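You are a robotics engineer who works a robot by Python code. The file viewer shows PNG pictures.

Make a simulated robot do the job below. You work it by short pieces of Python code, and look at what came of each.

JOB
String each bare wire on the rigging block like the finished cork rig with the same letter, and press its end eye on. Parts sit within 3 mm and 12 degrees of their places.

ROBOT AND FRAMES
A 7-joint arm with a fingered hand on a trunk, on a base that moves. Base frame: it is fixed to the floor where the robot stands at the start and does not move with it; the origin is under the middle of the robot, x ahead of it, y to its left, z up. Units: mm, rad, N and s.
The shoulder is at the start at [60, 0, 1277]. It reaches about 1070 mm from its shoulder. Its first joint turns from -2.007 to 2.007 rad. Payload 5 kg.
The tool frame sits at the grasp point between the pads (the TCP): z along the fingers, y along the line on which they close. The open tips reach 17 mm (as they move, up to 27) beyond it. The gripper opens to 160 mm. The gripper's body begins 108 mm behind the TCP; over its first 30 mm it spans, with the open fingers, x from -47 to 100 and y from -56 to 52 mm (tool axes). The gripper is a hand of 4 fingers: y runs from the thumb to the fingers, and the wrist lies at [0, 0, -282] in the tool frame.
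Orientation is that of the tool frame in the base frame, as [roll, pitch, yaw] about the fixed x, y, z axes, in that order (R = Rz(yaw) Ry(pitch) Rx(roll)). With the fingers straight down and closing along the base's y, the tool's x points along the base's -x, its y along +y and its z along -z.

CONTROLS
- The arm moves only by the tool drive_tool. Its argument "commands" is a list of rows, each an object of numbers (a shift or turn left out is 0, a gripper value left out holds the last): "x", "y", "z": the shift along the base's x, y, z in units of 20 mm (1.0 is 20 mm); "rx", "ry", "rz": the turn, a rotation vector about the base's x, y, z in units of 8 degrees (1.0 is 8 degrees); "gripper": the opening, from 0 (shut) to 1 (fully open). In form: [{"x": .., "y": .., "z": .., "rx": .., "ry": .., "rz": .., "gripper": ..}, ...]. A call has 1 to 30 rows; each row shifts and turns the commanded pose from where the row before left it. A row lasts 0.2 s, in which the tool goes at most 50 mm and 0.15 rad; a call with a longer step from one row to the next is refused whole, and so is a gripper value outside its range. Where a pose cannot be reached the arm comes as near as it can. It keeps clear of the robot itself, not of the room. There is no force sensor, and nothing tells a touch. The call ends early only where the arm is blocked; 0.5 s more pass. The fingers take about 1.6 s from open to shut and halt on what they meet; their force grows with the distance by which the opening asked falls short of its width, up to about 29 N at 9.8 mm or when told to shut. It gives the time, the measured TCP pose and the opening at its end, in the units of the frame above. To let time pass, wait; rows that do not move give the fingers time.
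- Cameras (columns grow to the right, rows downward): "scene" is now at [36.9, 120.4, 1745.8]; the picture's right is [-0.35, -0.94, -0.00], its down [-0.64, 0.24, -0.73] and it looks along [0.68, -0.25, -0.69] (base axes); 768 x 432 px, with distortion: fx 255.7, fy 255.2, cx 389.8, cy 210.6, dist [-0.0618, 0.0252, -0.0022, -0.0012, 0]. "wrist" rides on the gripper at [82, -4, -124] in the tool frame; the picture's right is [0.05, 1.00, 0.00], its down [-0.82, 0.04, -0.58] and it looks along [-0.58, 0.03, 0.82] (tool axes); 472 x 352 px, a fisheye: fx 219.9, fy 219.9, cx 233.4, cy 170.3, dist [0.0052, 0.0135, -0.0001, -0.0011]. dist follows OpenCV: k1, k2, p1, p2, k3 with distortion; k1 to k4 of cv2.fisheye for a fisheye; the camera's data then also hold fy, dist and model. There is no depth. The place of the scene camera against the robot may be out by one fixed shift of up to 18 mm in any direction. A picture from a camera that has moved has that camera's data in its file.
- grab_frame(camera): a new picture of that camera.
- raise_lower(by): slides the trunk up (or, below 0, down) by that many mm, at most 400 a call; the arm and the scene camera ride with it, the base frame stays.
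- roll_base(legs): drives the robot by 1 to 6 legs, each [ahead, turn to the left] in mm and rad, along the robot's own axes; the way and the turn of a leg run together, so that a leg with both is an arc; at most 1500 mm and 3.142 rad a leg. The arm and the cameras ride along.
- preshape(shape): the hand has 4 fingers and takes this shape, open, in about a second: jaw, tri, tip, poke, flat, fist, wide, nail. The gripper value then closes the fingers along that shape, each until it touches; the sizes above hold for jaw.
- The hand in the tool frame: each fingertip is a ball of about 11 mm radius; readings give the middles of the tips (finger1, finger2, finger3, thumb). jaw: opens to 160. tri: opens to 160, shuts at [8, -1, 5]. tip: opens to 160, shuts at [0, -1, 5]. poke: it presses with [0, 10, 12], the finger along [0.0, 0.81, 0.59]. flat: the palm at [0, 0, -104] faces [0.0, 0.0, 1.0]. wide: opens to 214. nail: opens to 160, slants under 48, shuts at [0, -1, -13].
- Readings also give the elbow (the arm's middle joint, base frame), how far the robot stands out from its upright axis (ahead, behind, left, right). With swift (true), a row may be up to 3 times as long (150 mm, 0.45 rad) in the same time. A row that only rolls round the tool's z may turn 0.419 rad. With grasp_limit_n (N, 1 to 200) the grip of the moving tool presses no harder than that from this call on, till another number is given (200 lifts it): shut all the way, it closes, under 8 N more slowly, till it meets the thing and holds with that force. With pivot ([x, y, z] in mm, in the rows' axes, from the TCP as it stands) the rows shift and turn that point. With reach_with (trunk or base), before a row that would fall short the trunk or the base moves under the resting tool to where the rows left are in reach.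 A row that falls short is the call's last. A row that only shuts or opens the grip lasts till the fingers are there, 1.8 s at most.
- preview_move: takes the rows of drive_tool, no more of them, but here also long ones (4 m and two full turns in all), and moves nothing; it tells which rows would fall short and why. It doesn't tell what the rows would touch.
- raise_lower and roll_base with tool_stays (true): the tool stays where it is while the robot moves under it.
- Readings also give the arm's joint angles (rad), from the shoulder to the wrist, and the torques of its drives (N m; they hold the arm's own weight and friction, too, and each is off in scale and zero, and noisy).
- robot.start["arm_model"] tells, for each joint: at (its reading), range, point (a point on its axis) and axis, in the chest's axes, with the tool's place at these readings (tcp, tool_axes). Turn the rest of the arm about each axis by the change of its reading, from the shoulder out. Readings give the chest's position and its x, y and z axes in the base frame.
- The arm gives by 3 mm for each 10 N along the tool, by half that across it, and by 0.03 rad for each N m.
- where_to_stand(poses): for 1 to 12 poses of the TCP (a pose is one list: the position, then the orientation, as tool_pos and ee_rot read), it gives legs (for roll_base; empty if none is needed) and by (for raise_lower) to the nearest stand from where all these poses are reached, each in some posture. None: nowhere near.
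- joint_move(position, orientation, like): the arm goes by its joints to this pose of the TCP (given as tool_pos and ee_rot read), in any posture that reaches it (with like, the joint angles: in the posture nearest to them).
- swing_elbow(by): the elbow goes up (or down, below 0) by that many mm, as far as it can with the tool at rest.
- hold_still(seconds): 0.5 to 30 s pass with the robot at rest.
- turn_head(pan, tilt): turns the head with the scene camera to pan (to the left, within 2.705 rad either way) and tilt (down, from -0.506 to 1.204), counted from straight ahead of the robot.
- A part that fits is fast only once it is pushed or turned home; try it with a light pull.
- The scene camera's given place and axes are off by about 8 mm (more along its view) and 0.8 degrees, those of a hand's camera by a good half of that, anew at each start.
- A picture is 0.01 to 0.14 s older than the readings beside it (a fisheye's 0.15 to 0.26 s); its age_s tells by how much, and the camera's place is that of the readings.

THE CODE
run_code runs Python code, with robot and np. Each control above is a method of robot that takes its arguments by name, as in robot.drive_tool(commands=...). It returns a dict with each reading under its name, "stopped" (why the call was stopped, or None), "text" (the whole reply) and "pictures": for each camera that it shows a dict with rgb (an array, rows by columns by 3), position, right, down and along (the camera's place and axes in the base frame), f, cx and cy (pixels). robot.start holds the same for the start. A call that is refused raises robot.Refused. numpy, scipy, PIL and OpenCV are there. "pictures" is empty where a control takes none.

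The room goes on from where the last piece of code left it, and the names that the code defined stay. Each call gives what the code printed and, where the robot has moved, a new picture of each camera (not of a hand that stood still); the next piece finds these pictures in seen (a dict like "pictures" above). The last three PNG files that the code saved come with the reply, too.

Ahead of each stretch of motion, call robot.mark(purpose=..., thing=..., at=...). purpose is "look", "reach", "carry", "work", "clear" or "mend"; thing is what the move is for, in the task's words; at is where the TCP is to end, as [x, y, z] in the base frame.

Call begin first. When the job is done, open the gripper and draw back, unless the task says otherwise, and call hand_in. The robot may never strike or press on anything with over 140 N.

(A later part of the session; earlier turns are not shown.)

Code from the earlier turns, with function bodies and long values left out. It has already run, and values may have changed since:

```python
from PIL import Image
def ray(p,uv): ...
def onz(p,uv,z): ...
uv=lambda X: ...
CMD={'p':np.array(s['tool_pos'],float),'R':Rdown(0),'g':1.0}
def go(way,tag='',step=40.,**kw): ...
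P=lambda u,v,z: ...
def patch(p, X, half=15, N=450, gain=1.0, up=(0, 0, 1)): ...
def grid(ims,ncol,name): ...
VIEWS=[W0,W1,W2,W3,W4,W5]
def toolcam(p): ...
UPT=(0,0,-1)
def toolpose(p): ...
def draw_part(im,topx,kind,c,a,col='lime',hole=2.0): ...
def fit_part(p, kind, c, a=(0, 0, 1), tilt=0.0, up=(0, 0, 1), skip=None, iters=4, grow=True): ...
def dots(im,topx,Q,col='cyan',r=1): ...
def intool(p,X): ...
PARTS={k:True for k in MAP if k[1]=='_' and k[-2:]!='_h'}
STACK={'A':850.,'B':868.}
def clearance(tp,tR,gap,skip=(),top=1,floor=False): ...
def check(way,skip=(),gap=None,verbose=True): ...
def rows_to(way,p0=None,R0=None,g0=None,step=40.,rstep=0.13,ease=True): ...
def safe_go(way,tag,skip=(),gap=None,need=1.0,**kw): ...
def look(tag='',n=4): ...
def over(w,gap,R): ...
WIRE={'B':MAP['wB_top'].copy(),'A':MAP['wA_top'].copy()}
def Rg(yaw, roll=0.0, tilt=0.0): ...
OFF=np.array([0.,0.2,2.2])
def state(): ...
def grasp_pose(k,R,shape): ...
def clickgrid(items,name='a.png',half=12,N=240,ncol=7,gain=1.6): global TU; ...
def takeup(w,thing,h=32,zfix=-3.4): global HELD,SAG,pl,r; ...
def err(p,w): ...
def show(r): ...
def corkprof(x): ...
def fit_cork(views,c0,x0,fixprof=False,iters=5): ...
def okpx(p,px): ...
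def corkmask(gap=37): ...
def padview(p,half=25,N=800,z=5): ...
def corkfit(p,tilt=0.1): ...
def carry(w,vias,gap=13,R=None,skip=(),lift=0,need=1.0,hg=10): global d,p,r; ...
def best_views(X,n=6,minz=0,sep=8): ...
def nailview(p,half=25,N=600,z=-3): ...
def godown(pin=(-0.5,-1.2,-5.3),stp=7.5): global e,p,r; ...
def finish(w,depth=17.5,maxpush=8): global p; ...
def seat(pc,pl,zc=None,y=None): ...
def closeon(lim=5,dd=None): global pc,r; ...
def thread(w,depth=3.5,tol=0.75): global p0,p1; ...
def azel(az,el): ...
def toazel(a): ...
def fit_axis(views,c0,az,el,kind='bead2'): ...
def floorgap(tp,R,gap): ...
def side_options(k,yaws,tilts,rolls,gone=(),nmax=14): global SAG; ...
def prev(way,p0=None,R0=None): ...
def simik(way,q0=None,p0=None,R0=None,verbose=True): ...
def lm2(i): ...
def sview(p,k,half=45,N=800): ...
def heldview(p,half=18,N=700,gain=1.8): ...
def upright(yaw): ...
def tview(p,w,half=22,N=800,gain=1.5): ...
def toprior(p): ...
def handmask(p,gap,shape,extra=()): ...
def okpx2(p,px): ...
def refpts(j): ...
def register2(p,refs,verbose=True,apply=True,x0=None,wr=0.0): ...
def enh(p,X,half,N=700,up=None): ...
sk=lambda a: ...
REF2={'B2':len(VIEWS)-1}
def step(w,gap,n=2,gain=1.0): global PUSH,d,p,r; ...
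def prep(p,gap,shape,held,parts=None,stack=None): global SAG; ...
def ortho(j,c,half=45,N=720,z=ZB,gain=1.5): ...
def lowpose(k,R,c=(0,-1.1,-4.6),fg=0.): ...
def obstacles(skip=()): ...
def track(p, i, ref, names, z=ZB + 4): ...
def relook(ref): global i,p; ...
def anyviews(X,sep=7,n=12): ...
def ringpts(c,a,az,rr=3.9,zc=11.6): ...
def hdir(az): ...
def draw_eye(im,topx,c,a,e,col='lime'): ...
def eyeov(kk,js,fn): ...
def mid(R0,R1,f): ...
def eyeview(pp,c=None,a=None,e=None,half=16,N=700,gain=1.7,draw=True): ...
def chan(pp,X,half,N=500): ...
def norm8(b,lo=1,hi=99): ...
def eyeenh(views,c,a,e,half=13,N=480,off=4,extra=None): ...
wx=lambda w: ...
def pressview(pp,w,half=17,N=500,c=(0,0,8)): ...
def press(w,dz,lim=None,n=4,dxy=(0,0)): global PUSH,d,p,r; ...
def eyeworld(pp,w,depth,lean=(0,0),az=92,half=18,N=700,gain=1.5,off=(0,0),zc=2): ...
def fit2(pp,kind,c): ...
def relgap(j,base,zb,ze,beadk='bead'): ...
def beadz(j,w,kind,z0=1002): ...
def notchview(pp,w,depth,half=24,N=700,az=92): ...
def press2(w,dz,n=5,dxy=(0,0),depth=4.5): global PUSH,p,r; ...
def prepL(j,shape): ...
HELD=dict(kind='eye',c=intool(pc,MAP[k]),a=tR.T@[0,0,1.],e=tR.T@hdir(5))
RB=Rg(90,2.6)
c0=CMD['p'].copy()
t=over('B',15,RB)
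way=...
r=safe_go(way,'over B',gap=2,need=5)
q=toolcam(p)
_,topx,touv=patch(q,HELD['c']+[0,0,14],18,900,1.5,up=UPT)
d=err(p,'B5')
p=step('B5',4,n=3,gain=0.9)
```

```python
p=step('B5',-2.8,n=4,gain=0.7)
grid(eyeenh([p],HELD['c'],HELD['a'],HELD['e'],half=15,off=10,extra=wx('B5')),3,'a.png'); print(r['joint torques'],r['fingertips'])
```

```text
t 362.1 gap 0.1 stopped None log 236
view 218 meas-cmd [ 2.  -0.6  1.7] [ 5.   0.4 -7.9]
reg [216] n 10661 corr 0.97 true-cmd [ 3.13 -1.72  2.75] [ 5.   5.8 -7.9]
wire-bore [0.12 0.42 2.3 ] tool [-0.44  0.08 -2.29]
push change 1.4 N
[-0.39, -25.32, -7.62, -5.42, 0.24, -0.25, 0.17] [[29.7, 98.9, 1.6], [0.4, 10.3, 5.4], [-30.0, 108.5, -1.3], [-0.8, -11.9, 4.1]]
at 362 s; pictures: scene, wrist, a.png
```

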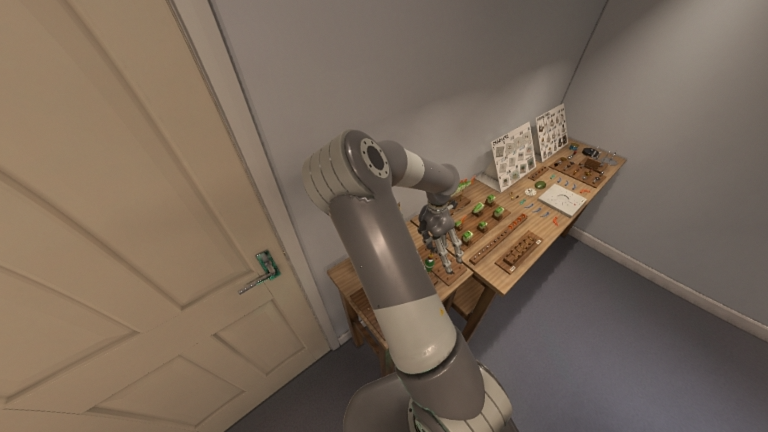

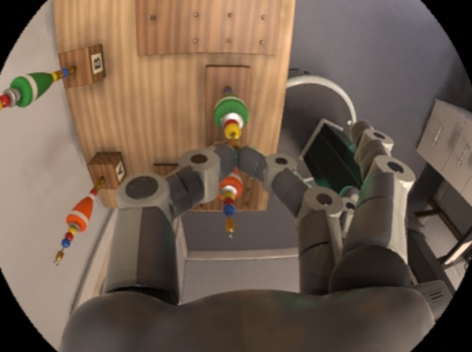

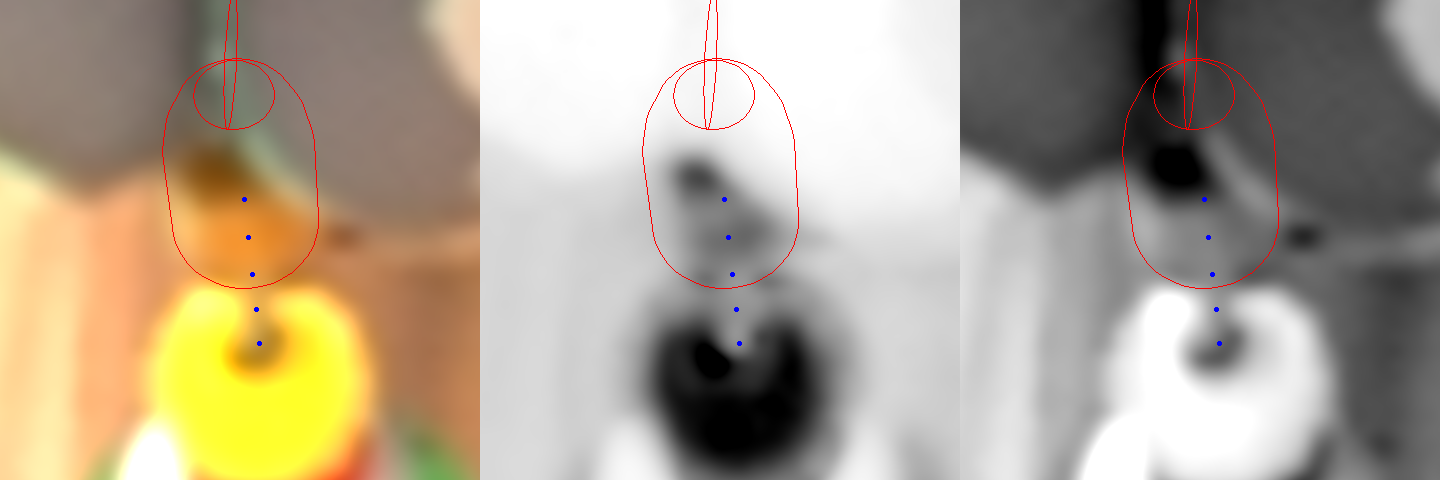

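```python
press('B5',7,lim=200,n=5,dxy=(0.05,0.2))
def eyeB(pp,depth,N=480,half=15):
    q=toolcam(pp); X=np.array([0.95,-0.6,26.]); im,topx,touv=patch(q,X,half,N,1.5,up=UPT); tR=toolpose(pp)[1]
    draw_eye(im,topx,intool(pp,WIRE['B5']+[0,0,7.75-depth]),tR.T@[0,0,1.],tR.T@hdir(90)); dots(im,topx,wx('B5')(pp),'blue',1); return im
A_=chan(p,[0.95,-0.6,26.],15,480)
grid([eyeB(p,6),patch(toolcam(p),[0.95,-0.6,26.],15,480,1.5,up=UPT)[0],norm8(np.log(A_[...,1]+4)-np.log(A_[...,0]+4),1,99)],3,'a.png')
```

```text
t 364.0 gap 0.1 stopped None log 237
view 219 meas-cmd [ 2.3 -1.3  4.5] [ 4.9 -1.  -9. ]
reg [216] n 10512 corr 0.97 true-cmd [ 3.   -2.04  5.61] [ 3.2  4.  -9.3]
wire-bore [0.15 0.59 6.43] tool [-0.63  0.29 -6.42]
push change 10.4 N [0.08, -22.05, -5.96, -4.9, 0.34, -0.28, 0.16] [0.4, 9.4, 6.3] [-0.3, -10.7, 2.3] 0.1
at 364 s; pictures: scene, wrist, a.png
```

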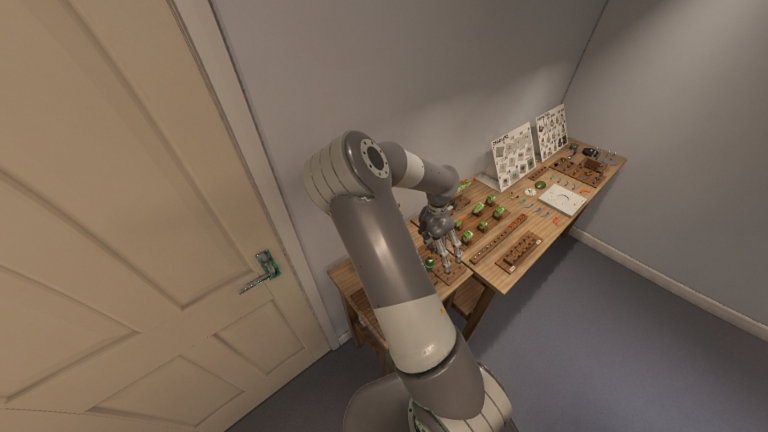

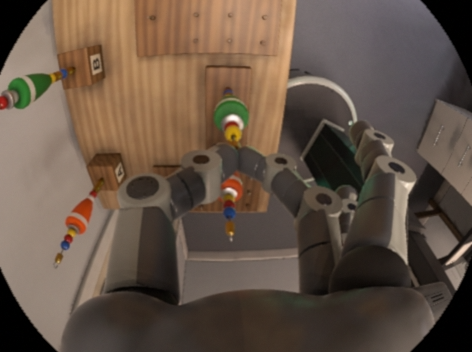

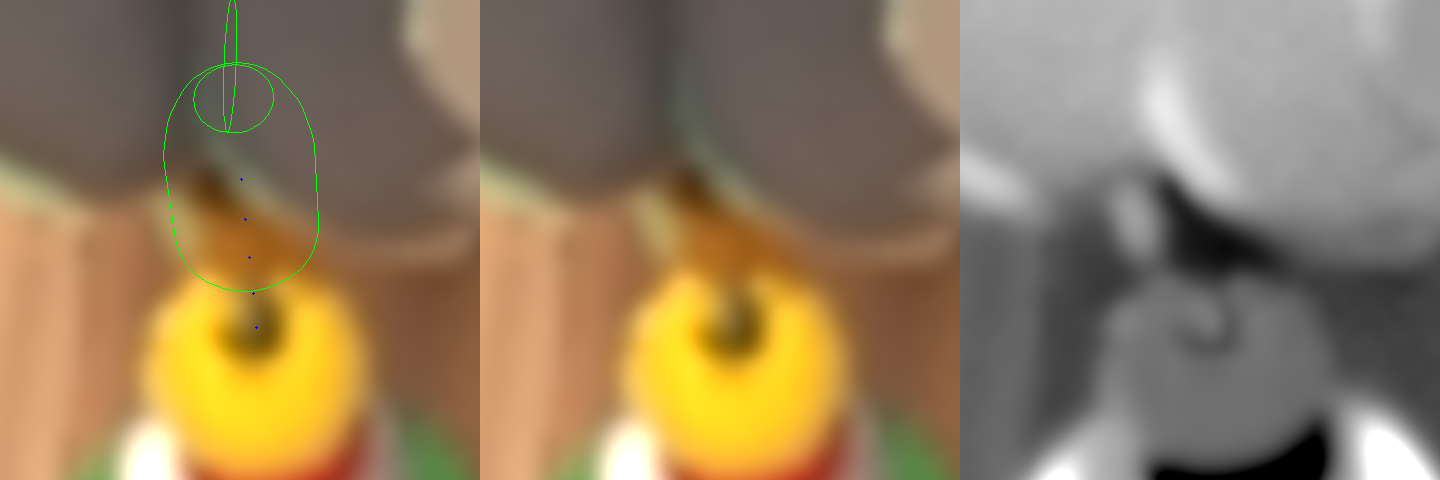

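```python
press('B5',7,n=5,dxy=(0.0,0.3))
A_=chan(p,[0.95,-0.6,26.],15,480)
grid([eyeB(p,10.2),patch(toolcam(p),[0.95,-0.6,26.],15,480,1.5,up=UPT)[0],norm8(np.log(A_[...,1]+4)-np.log(A_[...,0]+4),1,99)],3,'a.png')
```

```text
t 365.4 gap 0.1 stopped None log 238
view 220 meas-cmd [ 2.4 -1.2  6.1] [ 3.2 -4.4 -7.2]
reg [216] n 10362 corr 0.97 true-cmd [ 2.82 -1.8   7.64] [ 1.3  1.8 -7.7]
wire-bore [ 0.27  0.1  11.4 ] tool [ -0.16   0.3  -11.4 ]
push change 7.9 N [0.81, -19.1, -4.84, -3.08, -0.03, -0.5, 0.23] [0.4, 9.4, 6.3] [0.1, -8.9, 2.3] 0.1
at 365 s; pictures: scene, wrist, a.png
```

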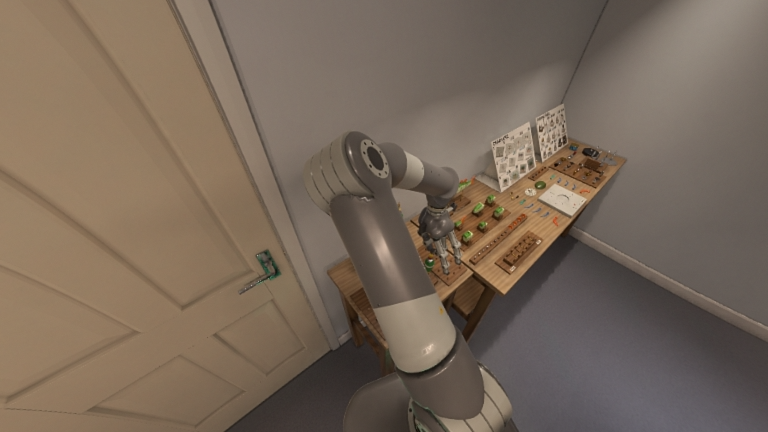

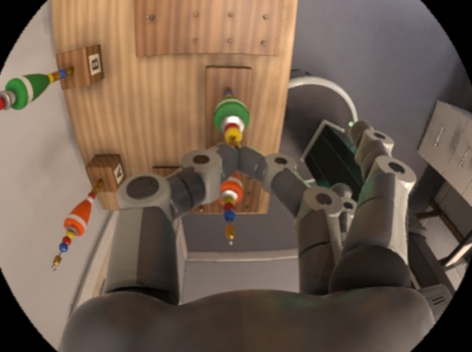

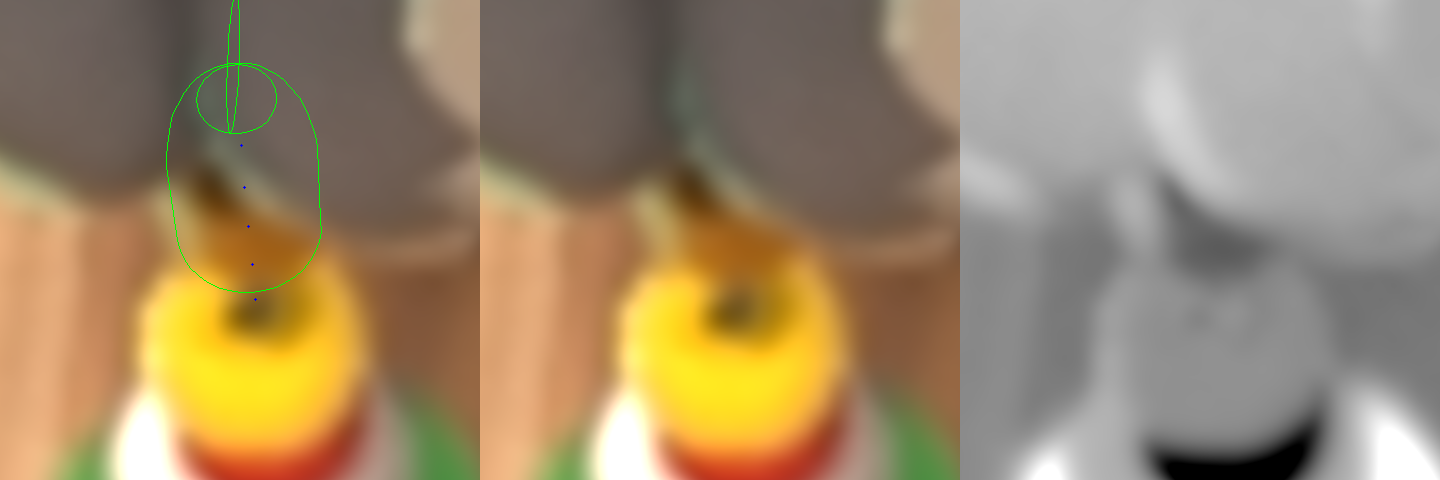

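```python
pb=p
press('B5',3,n=3)
ims=[]
for pp in (pb,p):
    A_=chan(pp,intool(pp,WIRE['B5']-[0,0,12]),13,480); im,topx,_=patch(toolcam(pp),intool(pp,WIRE['B5']-[0,0,12]),13,480,1.2,up=UPT); tR=toolpose(pp)[1]
    im2=im.copy(); draw_eye(im2,topx,intool(pp,WIRE['B5']+[0,0,7.75-10.2]),tR.T@[0,0,1.],tR.T@hdir(90))
    ims+=[im2,im,norm8(np.log(A_[...,1]+4)-np.log(A_[...,0]+4),1,99)]
grid(ims,3,'a.png')
```

```text
t 366.2 gap 0.1 stopped None log 239
view 221 meas-cmd [ 2.8 -0.8  8.6] [ 1.4 -4.5 -7.2]
reg [216] n 10324 corr 0.97 true-cmd [ 3.1  -1.72 10.14] [ 0.2  1.5 -7.9]
wire-bore [-0.02  0.05 11.9 ] tool [ -0.04   0.59 -11.89]
push change 8.3 N [1.6, -16.22, -3.71, -1.91, 0.11, -0.6, 0.14] [0.4, 9.4, 6.3] [0.1, -8.9, 2.3] 0.1
at 366 s; pictures: scene, wrist, a.png
```

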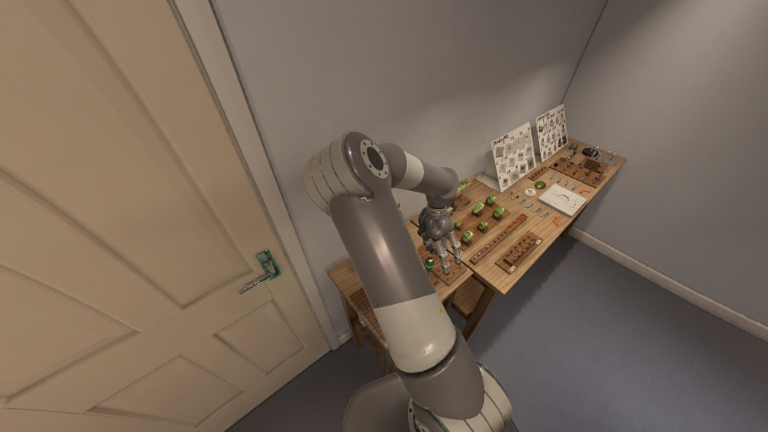

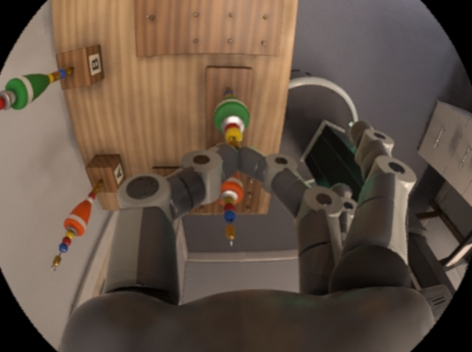

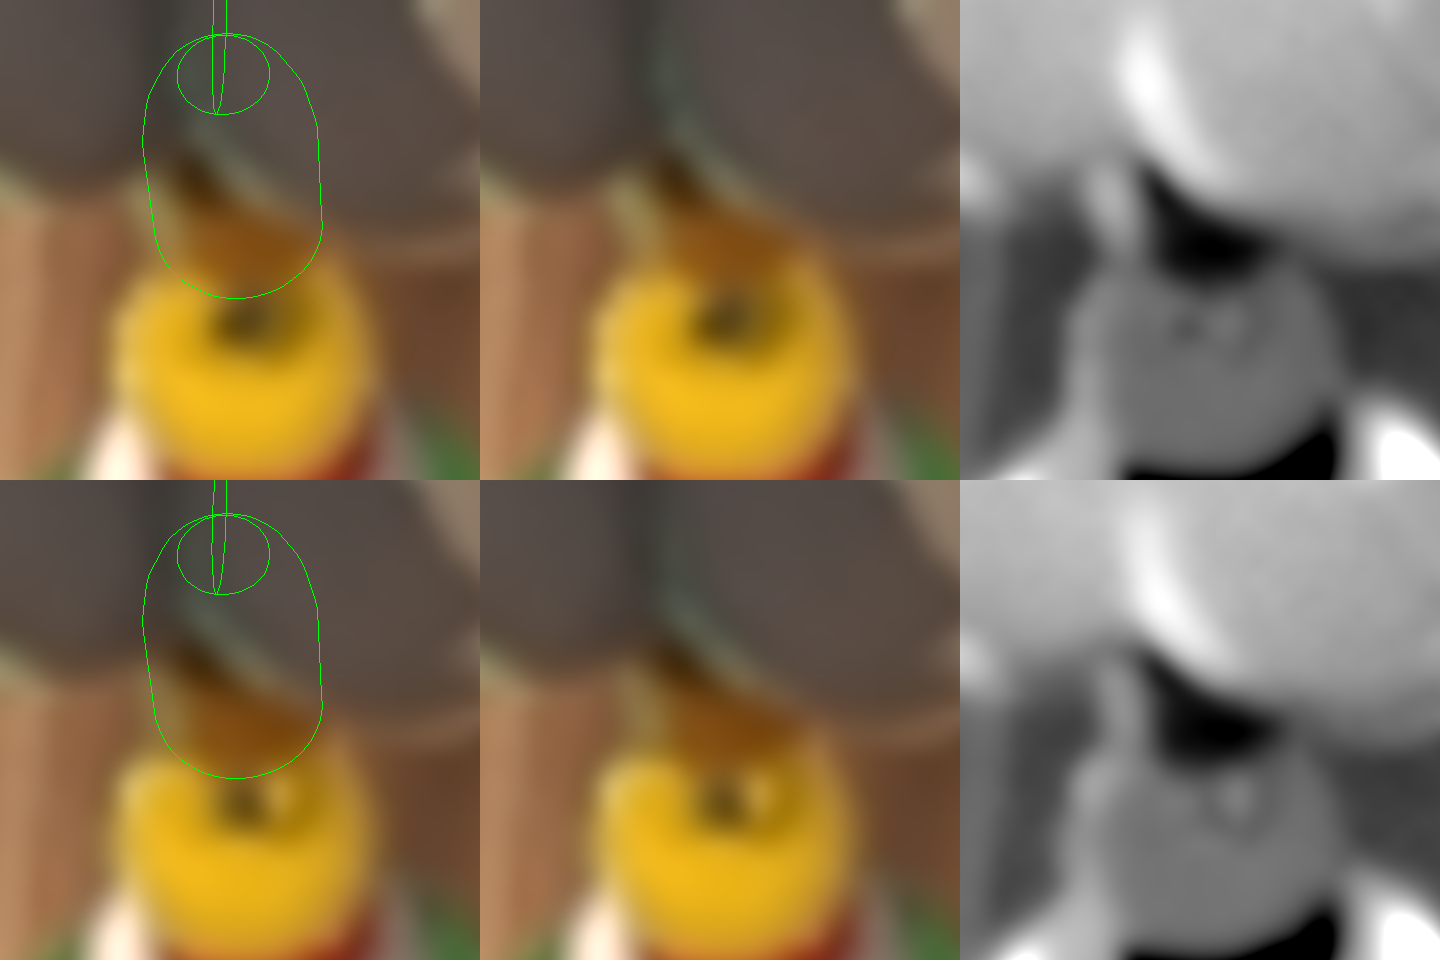

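```python
c0=CMD['p'].copy()
robot.mark(purpose='work',thing='try end eye on wire B with a light pull',at=list(c0+[0,0,13]))
r=go([(c0+[0,0,7.5],None,0.0,2.6)],'unload'); print(r['joint torques'])
r=go([(c0+[0,0,7.5],None,0.0,2.6),(c0+[0,0,13],None,0.0,1.4)],'light pull',grasp_limit_n=2); print(r['joint torques'],r['fingertips'])
p=look(n=12); ref=VIEWS[REF2['B5']]; p['hm']=ref['hm']; p['parts']=dict(PARTS); p['stack']=dict(ref['stack']); register2(p,[REF2['B5']]); d=err(p,'B5')
ims=[]
for pp in (VIEWS[221],p):
    A_=chan(pp,intool(pp,WIRE['B5']-[0,0,12]),13,480); im,topx,_=patch(toolcam(pp),intool(pp,WIRE['B5']-[0,0,12]),13,480,1.2,up=UPT); tR=toolpose(pp)[1]
    im2=im.copy(); draw_eye(im2,topx,intool(pp,WIRE['B5']+[0,0,7.75-10.2]),tR.T@[0,0,1.],tR.T@hdir(90))
    ims+=[im2,im,norm8(np.log(A_[...,1]+4)-np.log(A_[...,0]+4),1,99)]
grid(ims,3,'a.png')
```

```text
t 367.0 gap 0.1 stopped None log 240
[-0.06, -25.42, -7.12, -5.41, 0.01, -0.18, 0.16]
t 368.5 gap 0.1 stopped None log 241
[-0.01, -27.44, -8.59, -6.09, 0.16, -0.21, 0.09] [[29.7, 110.2, -2.9], [0.0, 9.7, 5.8], [-30.1, 109.2, -1.8], [0.5, -11.1, 4.2]]
view 222 meas-cmd [ 2.7 -1.1  0.7] [ 5.5  0.3 -8.9]
reg [216] n 10530 corr 0.97 true-cmd [ 3.37 -1.61  1.22] [ 4.5  5.6 -8.5]
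wire-bore [-0.18 -0.18  7.83] tool [ 0.18  0.55 -7.81]
at 368 s; pictures: scene, wrist, a.png
```

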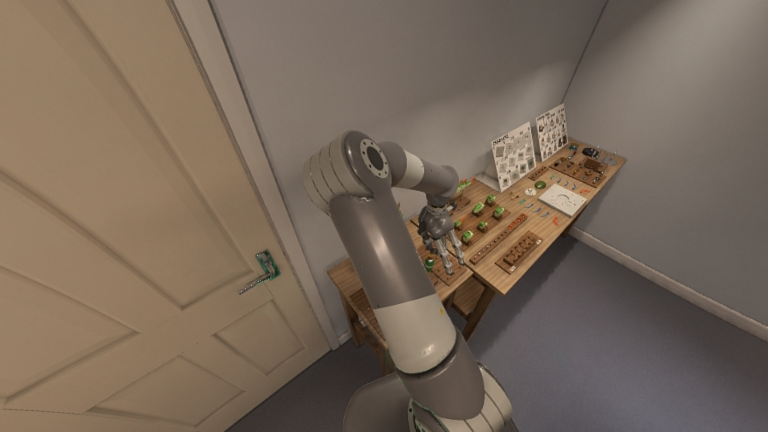

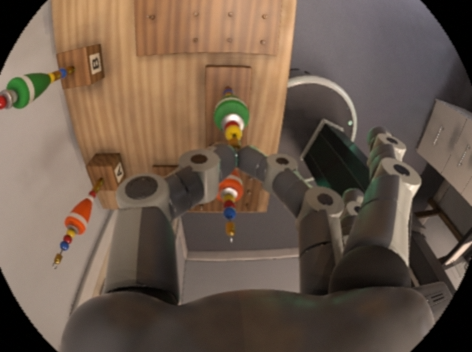

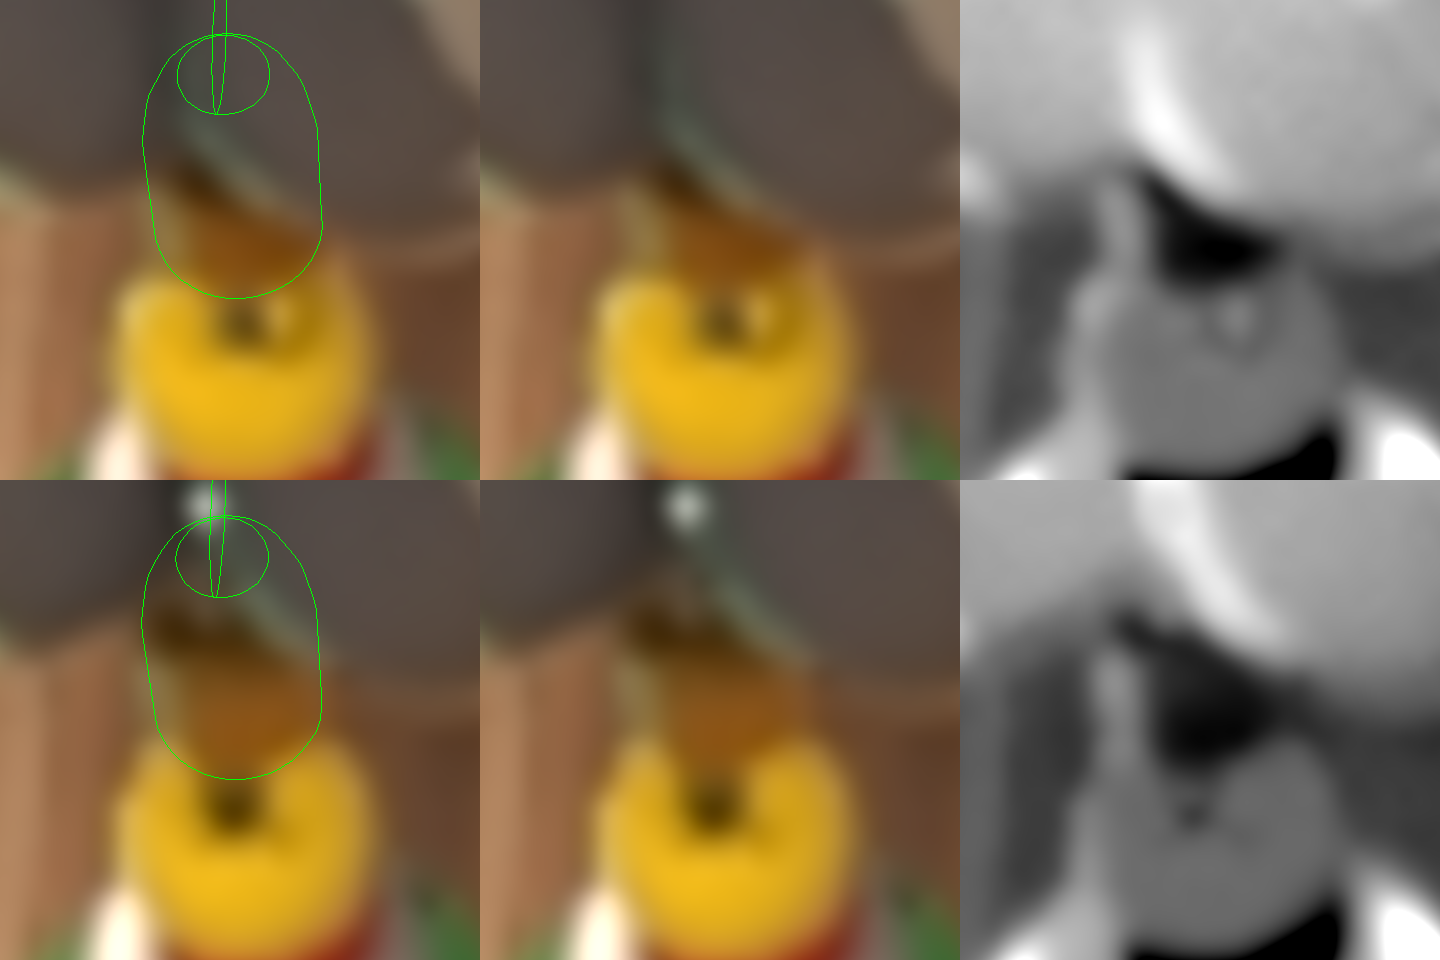

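```python
def relgap2(pp,base,zb,ze,beadk='bead',N=380):
    ob=fit_part(pp,beadk,base+[0,0,zb],iters=6); oe=fit_part(pp,'eye',base+[0,0,ze],iters=6,grow=False)
    def zon(o):
        dd=ray(pp,o['uv']); s=((base-pp['position'])[:2]@dd[:2])/(dd[:2]@dd[:2]); return (pp['position']+dd*s)[2]
    im,topx,touv=patch(pp,base+[0,0,(zb+ze)/2+3],26,N,1.3); im0=im.copy(); draw_part(im,topx,beadk,ob['c'],[0,0,1.]); draw_eye(im,topx,oe['c'],[0,0,1.],hdir(90))
    print('bead z %.1f eye z %.1f diff %.1f'%(zon(ob),zon(oe),zon(oe)-zon(ob)),'q %.2f %.2f'%(ob['q'],oe['q'])); return im,im0
ims=[]
for j in (216,217,222):
    ims+=relgap2(VIEWS[j],WIRE['A']*[1,1,0],1002.4,1027)
for j in (216,217,222):
    ims+=relgap2(VIEWS[j],P(770,-199.5,0),1029,1054)
grid(ims,4,'a.png')
```

```text
bead z 1001.6 eye z 1023.3 diff 21.7 q 0.18 0.41
bead z 1001.5 eye z 1026.3 diff 24.8 q 0.14 0.21
bead z 1001.3 eye z 1026.1 diff 24.8 q 0.16 0.33
bead z 1027.6 eye z 1052.7 diff 25.1 q 0.09 0.12
bead z 1027.6 eye z 1052.9 diff 25.3 q 0.10 0.15
bead z 1027.9 eye z 1053.0 diff 25.1 q 0.11 0.12
at 368 s; pictures: a.png
```

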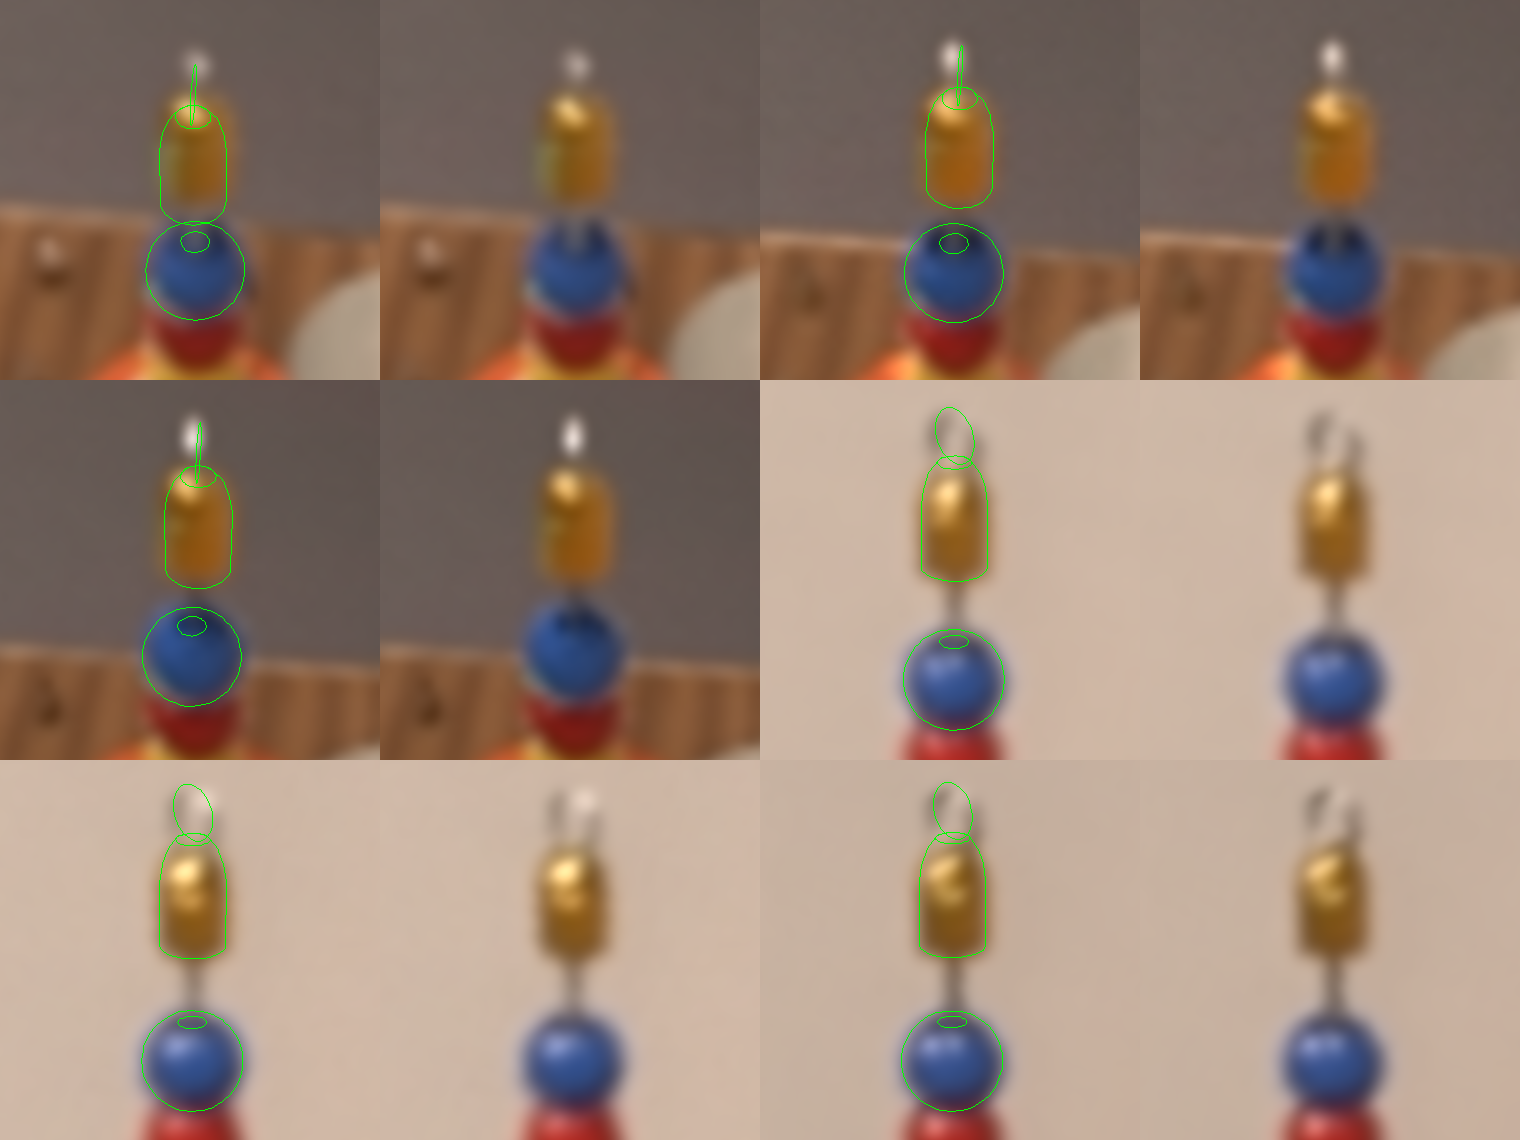

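```python
c0=CMD['p'].copy(); RF=Rg(25,0,10)
way=[(c0,None,0.14,5),(c0+[0,0,32],None,0.3,13),(P(470,-350,1095),Rg(60,0,4),0.7,30),(P(400,-325,1075),RF,1.0,30)]
check(way[:2],skip=['wireB']); STACK['B']=1036; SAG=False
print(clearance(c0+[0,0,32]+OFF,CMD['R'],48)); 
sv=dict(CMD); CMD.update(p=c0+[0,0,32],g=0.3); check(way[2:]); CMD.update(sv)
simik(way); pv=prev(way)['text']; print(pv[:60],len(rows_to(way)[0]))
assert pv.startswith('every row')
robot.mark(purpose='clear',thing='end eye on wire B',at=list(way[-1][0]))
r=go(way,'draw back',grasp_limit_n=200)
p=look(n=16)
Image.fromarray(np.clip(p['img']*1.2,0,255).astype(np.uint8)[::-1,::-1]).resize((1416,1056),Image.BICUBIC).save('a.png')
```

```text
clear [(23.5, 'stackB', 'thumb'), (27.0, 'stackB', 'thumb')]
(23.7, 'wireB', 'thumb')
clear [(20.4, 'wireB', 'thumb'), (30.5, 'wireB', 'thumb')]
[-0.38  0.77 -1.03  1.96  0.49  1.09  1.47] elbow [ 458.  -39. 1543.] wrist [ 543. -358. 1327.]
[-0.42  0.72 -1.08  1.95  0.41  1.15  1.49] elbow [ 444.  -32. 1558.] wrist [ 543. -358. 1359.]
[-0.45  0.67 -1.26  2.1   0.5   1.21  1.75] elbow [ 426.  -27. 1575.] wrist [ 460. -367. 1376.]
[-0.46  0.67 -1.4   2.35  0.72  1.2   1.98] elbow [ 422.  -28. 1578.] wrist [ 356. -346. 1352.]
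every row is in reach
fingertips at the last pose, as now be 13
t 372.7 gap 158.6 stopped None log 242
view 223 meas-cmd [ 2.6 -1.2  0.7] [ 0.7 -1.  -1.2]
at 373 s; pictures: scene, wrist, a.png
```

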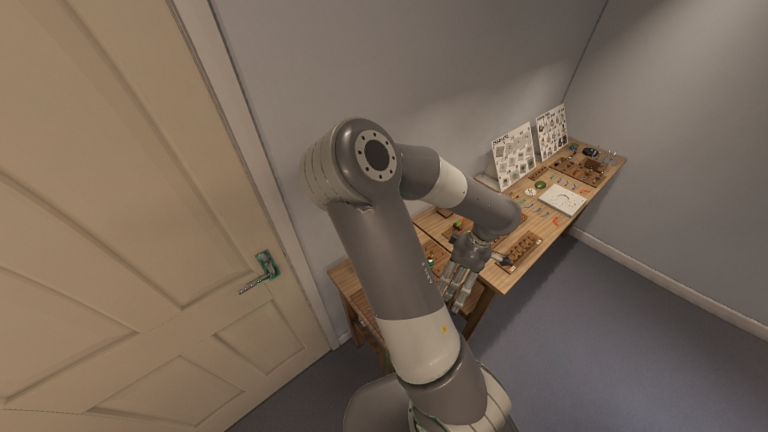

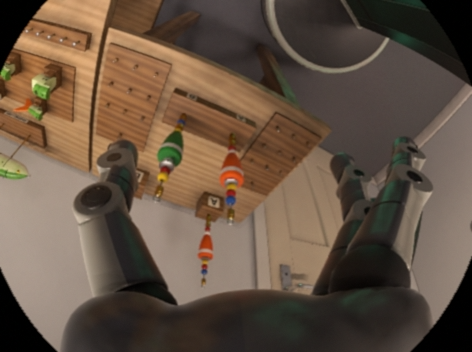

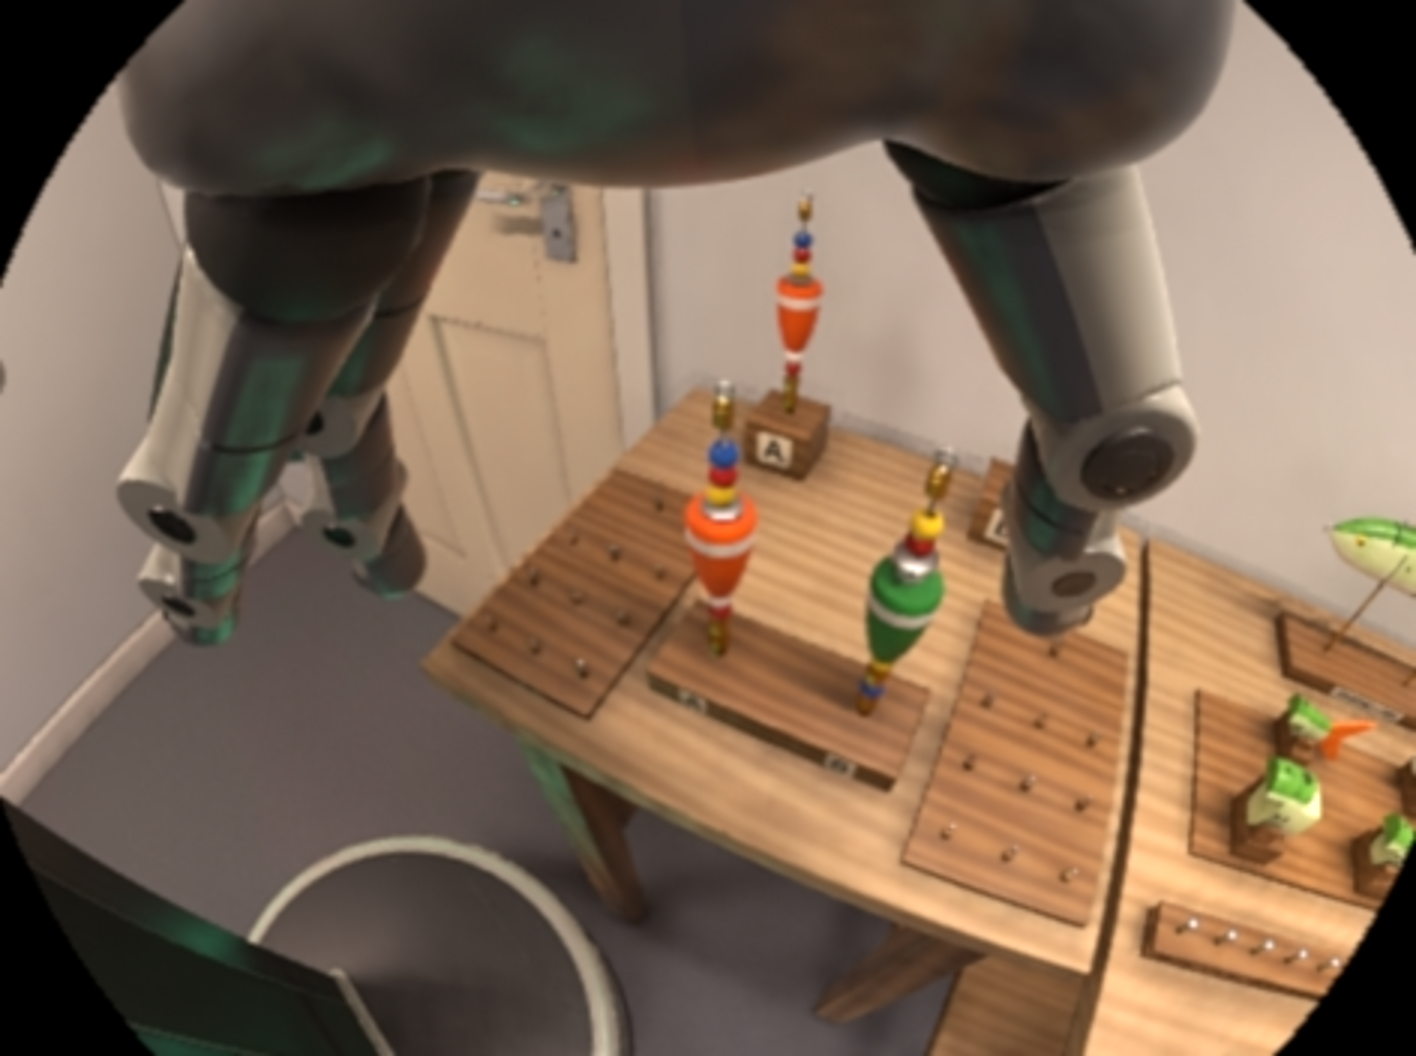

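```python
prep(p,158,'tip',[],stack={'A':1042,'B':1042}); register2(p,[9,164,173])
ims=[]
ims+=relgap2(p,WIRE['A']*[1,1,0],1002.4,1027)
ims+=relgap2(p,WIRE['B']*[1,1,0],1002.4,1027,'bead2')
grid(ims,4,'a.png')
def tall(pp,X,half=100,N=1000,w=300,g=1.3):
    im=patch(pp,X,half,N,g)[0]; return im.crop((N//2-w//2,0,N//2+w//2,N))
ims=[tall(p,WIRE['A']*[1,1,0]+[0,0,950],80),tall(VIEWS[216],P(770,-199.5,975),100),tall(p,WIRE['B']*[1,1,0]+[0,0,950],80),tall(VIEWS[99],P(772,-410,975),100)]
W=Image.new('RGB',(1200,1000))
for n_,im in enumerate(ims): W.paste(im,(300*n_,0))
W.save('b.png')
```

```text
reg [9, 164, 173] n 28054 corr 0.86 true-cmd [3.84 0.1  0.65] [-2.8 -3.4 -7.7]
bead z 1002.4 eye z 1027.0 diff 24.6 q 0.10 0.30
bead z 1000.2 eye z 1027.4 diff 27.2 q 0.21 0.14
at 373 s; pictures: a.png, b.png
```

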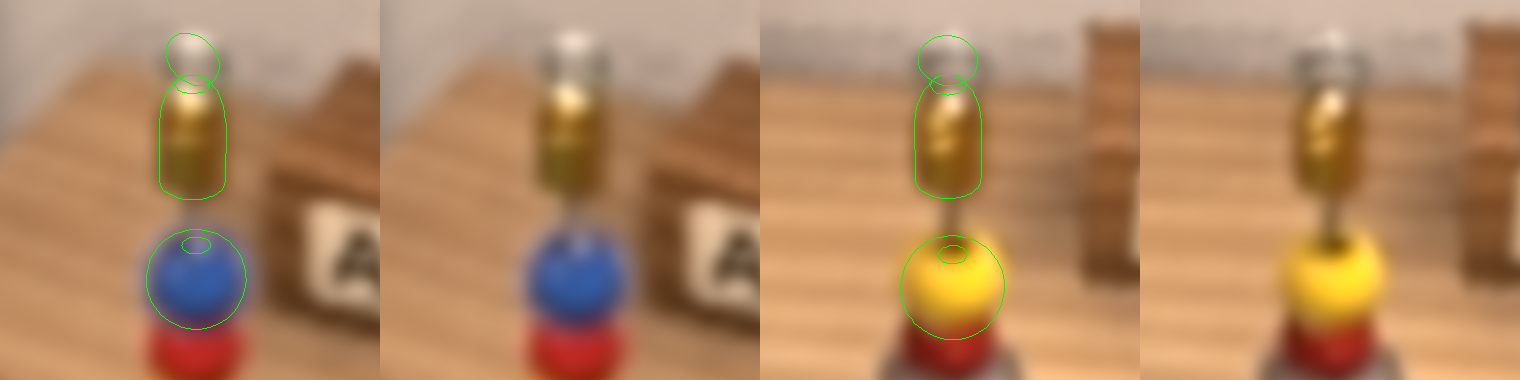

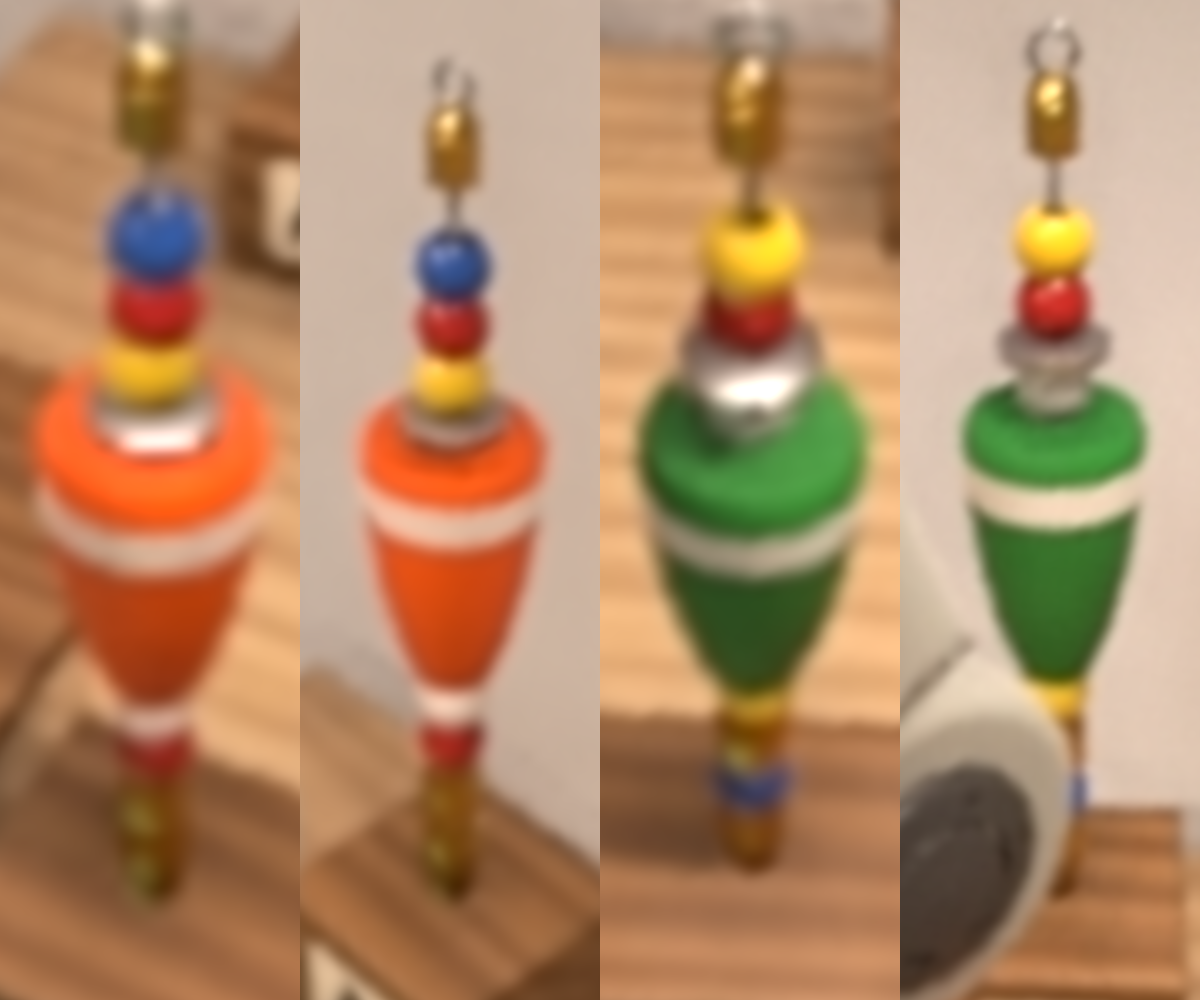

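Request:
hand_in()

```text
Handed in.
```

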